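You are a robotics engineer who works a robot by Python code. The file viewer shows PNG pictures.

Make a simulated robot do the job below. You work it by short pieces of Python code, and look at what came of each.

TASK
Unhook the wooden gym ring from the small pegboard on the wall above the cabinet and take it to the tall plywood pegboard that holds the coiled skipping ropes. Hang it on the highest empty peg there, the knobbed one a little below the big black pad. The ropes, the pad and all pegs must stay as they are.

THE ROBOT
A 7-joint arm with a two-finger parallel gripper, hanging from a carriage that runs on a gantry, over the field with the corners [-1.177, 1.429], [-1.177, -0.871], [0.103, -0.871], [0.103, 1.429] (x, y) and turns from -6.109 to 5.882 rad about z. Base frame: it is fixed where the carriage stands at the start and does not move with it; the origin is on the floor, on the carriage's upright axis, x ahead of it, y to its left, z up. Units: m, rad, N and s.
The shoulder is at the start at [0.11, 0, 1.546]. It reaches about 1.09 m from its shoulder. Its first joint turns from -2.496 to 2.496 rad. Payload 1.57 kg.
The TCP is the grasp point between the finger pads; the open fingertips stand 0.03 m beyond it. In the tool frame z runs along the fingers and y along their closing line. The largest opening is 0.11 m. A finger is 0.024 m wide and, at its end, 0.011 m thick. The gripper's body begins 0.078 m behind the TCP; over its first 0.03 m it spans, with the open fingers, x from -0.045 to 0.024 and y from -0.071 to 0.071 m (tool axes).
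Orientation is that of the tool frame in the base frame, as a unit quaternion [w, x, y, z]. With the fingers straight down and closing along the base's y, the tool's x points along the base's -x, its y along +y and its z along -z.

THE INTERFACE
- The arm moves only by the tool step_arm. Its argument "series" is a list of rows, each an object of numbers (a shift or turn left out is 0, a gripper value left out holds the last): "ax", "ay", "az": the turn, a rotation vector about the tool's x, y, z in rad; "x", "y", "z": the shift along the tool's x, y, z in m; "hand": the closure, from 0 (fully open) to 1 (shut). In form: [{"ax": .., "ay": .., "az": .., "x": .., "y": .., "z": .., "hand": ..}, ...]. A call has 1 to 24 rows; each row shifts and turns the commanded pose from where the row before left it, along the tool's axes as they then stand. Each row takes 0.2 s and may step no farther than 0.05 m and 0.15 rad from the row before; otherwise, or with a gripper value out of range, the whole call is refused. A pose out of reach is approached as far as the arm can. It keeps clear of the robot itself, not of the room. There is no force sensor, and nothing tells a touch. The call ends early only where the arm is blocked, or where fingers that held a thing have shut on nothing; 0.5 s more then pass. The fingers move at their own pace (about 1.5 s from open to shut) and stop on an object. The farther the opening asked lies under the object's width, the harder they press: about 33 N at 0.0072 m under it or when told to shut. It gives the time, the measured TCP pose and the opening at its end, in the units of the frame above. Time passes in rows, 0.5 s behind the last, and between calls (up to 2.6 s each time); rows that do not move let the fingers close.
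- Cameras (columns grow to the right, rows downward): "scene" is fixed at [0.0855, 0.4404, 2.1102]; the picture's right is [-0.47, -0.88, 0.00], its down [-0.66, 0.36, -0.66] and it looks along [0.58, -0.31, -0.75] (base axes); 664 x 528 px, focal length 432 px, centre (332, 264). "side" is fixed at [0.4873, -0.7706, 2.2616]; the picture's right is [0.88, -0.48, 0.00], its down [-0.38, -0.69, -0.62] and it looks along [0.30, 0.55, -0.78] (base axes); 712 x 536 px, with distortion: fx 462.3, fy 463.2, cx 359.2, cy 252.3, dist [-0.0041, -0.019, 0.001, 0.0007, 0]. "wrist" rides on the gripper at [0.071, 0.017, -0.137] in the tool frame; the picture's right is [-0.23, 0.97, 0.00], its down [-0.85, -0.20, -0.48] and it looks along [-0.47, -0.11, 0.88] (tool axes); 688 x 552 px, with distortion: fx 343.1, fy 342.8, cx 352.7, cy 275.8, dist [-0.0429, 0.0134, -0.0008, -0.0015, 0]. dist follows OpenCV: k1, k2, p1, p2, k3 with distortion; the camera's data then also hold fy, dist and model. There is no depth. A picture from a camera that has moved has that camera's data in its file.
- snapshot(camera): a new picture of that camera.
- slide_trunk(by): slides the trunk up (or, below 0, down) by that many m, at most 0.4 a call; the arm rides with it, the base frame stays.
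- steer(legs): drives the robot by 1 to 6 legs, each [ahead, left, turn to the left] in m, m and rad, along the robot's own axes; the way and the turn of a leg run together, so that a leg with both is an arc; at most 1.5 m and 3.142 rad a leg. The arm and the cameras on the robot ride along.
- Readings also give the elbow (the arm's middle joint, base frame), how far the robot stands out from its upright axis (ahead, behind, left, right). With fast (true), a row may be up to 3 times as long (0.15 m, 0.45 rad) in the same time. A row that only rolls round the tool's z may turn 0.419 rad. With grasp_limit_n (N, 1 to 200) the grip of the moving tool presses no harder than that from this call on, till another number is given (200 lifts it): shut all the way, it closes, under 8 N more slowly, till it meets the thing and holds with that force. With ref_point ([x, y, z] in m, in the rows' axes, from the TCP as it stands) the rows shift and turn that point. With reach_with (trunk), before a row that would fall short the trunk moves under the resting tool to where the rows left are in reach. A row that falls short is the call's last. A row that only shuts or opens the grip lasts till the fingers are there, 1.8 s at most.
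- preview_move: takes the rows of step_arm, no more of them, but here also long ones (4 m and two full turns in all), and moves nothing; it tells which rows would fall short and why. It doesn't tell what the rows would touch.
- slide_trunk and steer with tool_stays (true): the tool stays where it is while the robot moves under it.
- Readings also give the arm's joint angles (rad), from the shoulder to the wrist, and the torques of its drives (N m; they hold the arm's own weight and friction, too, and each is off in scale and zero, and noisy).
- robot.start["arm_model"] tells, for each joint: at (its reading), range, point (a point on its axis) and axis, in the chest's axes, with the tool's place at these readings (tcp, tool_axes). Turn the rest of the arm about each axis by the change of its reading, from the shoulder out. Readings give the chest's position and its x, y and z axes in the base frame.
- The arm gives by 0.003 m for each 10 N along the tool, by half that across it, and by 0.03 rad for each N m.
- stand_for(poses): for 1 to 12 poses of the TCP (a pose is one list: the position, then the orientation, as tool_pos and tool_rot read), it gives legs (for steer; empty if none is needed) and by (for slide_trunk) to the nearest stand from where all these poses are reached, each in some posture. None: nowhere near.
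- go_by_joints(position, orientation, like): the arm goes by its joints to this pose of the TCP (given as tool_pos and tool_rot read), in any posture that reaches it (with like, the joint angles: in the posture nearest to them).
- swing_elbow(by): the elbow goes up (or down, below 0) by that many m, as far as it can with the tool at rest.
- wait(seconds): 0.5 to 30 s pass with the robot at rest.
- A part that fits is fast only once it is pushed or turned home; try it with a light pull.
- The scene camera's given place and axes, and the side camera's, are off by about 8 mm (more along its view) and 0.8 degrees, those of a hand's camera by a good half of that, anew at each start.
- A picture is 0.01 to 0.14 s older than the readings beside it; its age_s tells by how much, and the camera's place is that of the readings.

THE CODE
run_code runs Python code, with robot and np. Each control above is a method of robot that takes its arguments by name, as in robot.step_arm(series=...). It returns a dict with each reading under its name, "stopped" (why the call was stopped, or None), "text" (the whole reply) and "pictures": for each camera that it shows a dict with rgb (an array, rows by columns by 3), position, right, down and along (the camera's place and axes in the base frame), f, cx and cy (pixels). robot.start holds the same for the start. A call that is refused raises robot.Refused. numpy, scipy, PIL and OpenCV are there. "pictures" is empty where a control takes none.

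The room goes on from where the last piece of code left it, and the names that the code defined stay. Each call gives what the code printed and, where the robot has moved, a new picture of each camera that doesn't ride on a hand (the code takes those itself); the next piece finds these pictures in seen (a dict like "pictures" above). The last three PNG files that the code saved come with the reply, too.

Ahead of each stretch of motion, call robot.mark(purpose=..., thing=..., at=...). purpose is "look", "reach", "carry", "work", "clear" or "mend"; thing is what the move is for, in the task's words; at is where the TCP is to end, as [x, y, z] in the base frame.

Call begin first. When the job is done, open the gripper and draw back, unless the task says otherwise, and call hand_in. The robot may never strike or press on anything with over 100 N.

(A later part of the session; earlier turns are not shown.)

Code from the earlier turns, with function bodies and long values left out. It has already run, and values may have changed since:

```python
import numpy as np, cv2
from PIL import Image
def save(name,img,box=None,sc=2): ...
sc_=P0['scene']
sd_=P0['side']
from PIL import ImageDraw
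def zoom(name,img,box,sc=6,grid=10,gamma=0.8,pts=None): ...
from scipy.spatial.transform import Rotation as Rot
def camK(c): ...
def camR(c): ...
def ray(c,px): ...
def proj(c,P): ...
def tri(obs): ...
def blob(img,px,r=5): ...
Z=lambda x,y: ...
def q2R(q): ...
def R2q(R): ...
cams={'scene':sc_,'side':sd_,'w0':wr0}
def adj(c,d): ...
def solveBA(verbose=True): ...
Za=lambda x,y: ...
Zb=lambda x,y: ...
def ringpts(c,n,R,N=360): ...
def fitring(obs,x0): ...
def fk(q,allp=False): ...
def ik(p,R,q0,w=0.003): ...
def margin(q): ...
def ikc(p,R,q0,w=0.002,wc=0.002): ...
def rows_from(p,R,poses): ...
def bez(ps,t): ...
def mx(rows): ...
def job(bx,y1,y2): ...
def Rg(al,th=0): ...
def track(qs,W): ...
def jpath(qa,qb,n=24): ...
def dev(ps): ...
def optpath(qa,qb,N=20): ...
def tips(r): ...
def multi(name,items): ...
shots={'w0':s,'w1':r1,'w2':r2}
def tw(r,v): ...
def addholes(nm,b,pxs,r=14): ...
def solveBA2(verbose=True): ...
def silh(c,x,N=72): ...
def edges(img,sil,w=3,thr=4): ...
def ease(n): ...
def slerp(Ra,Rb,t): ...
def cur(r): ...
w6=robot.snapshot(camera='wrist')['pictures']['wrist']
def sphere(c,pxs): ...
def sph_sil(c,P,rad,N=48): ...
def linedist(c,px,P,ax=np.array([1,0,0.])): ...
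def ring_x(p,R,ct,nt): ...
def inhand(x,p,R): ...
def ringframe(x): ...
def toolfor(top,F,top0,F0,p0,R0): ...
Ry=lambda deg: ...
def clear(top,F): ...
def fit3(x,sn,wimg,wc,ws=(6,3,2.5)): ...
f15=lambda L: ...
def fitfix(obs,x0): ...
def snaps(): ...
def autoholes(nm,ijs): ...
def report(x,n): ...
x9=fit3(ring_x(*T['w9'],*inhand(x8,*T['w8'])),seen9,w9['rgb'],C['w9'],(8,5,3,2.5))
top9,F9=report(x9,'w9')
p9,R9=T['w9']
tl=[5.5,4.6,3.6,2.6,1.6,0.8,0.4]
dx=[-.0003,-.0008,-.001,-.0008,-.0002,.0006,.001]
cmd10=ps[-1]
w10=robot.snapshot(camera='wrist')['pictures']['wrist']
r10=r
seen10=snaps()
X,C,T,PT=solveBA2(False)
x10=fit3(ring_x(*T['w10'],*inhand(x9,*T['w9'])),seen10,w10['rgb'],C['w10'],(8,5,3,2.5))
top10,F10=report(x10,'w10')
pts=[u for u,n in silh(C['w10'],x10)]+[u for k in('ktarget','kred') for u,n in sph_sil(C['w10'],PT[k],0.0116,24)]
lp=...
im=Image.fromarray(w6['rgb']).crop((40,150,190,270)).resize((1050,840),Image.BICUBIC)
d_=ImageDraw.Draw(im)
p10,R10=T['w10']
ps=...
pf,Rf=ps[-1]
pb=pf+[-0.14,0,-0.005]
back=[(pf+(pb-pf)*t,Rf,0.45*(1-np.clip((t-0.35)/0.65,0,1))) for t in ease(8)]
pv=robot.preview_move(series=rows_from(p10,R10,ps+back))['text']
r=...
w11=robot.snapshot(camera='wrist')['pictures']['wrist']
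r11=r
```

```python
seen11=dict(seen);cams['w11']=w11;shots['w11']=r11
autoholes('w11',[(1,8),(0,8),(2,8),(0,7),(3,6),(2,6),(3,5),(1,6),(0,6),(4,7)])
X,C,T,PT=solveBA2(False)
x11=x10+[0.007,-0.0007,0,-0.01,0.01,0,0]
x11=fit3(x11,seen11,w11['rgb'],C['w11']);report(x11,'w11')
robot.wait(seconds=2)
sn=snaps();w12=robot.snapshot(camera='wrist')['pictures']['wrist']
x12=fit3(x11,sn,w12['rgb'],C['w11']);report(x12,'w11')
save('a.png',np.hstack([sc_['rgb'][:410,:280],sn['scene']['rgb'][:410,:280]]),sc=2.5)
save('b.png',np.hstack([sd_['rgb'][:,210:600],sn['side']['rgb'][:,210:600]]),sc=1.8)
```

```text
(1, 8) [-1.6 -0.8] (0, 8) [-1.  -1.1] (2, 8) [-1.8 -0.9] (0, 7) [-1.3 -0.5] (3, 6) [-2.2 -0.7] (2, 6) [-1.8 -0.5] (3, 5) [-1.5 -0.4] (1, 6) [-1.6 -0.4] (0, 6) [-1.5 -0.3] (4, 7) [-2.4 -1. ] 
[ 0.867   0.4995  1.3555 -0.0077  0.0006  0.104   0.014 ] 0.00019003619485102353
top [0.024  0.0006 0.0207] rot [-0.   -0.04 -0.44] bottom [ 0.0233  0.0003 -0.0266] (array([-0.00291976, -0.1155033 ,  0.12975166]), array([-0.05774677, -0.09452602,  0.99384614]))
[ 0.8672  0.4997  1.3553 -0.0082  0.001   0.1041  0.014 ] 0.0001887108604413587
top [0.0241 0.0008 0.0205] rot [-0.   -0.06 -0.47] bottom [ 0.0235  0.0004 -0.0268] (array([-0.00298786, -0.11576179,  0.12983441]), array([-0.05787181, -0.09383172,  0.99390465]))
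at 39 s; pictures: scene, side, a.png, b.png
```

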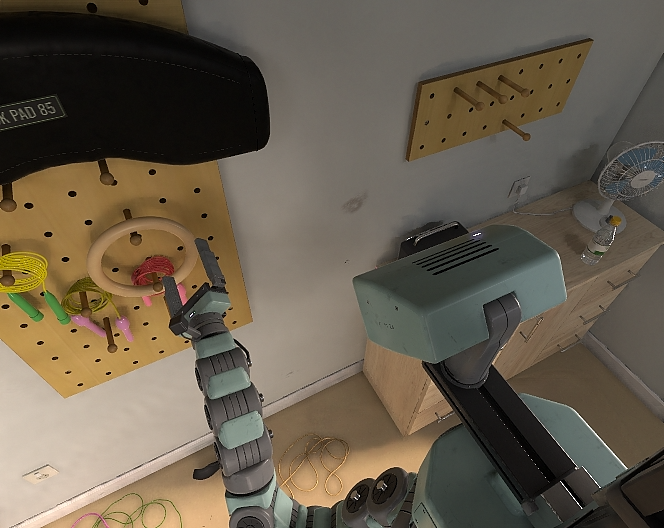

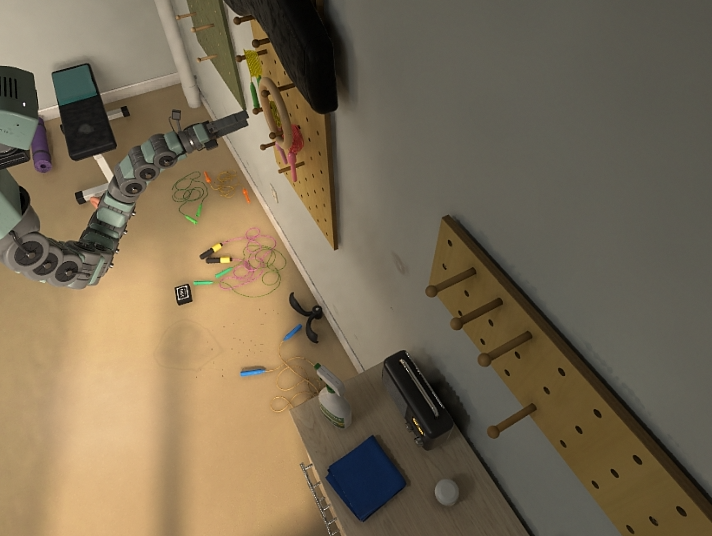

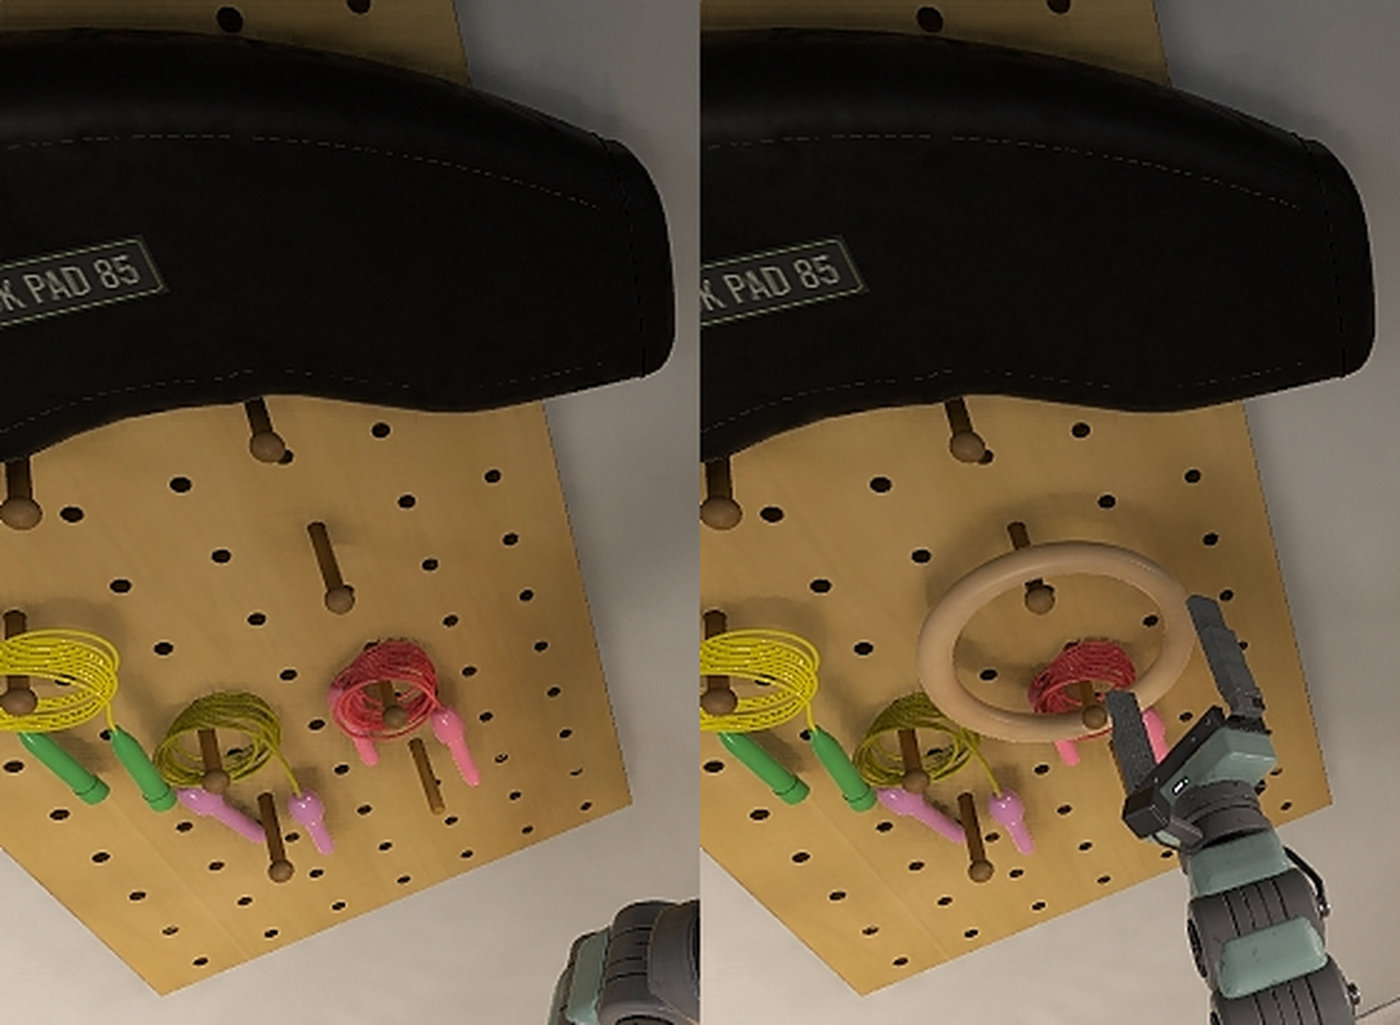

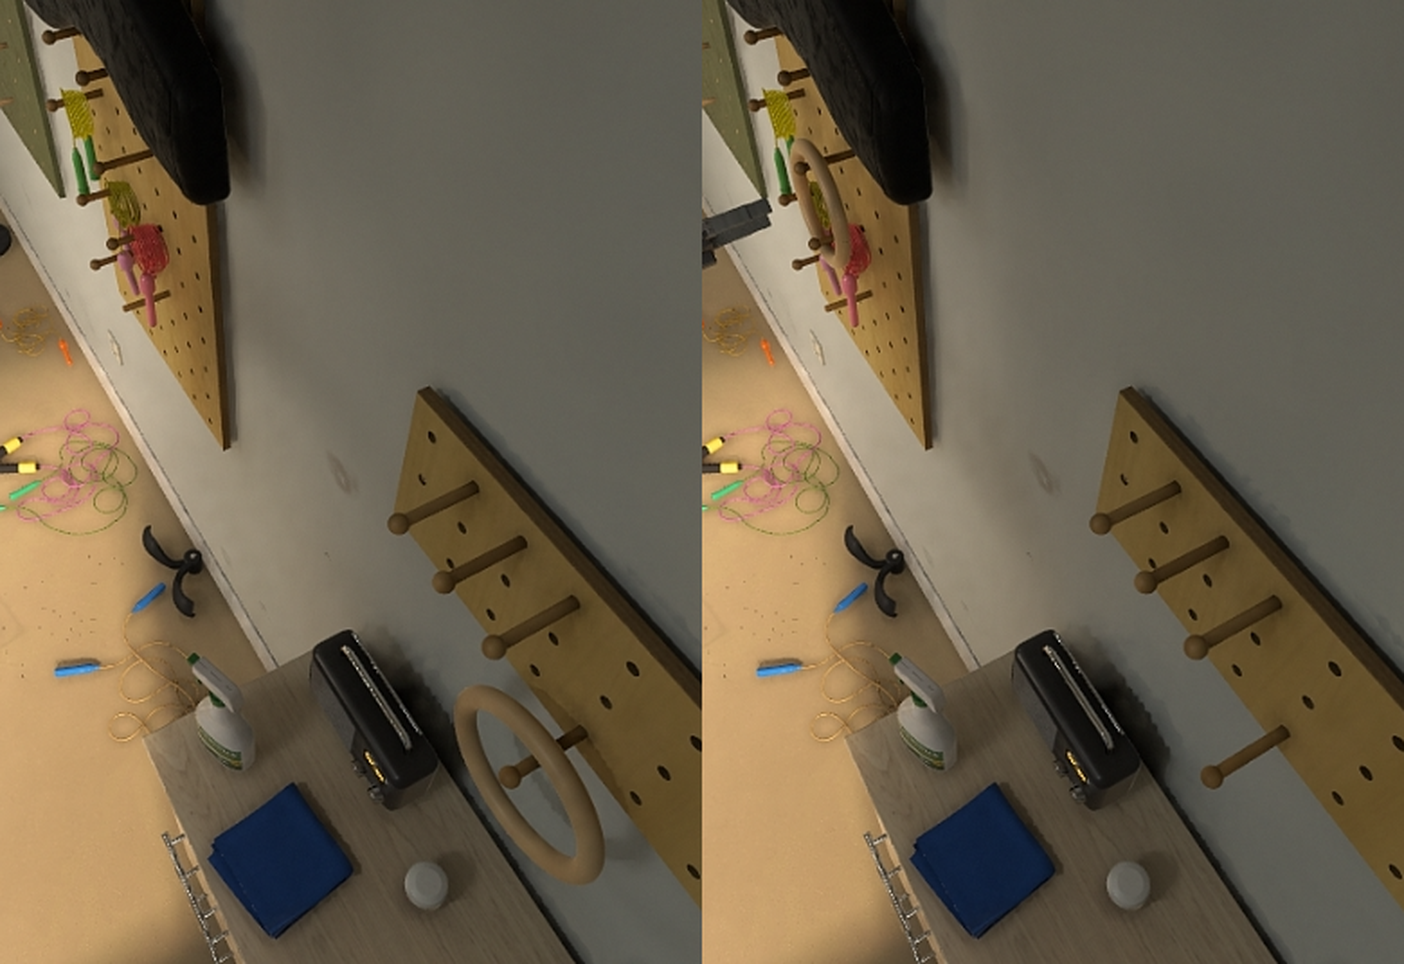

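Request:
hand_in()

```text
Handed in.
```

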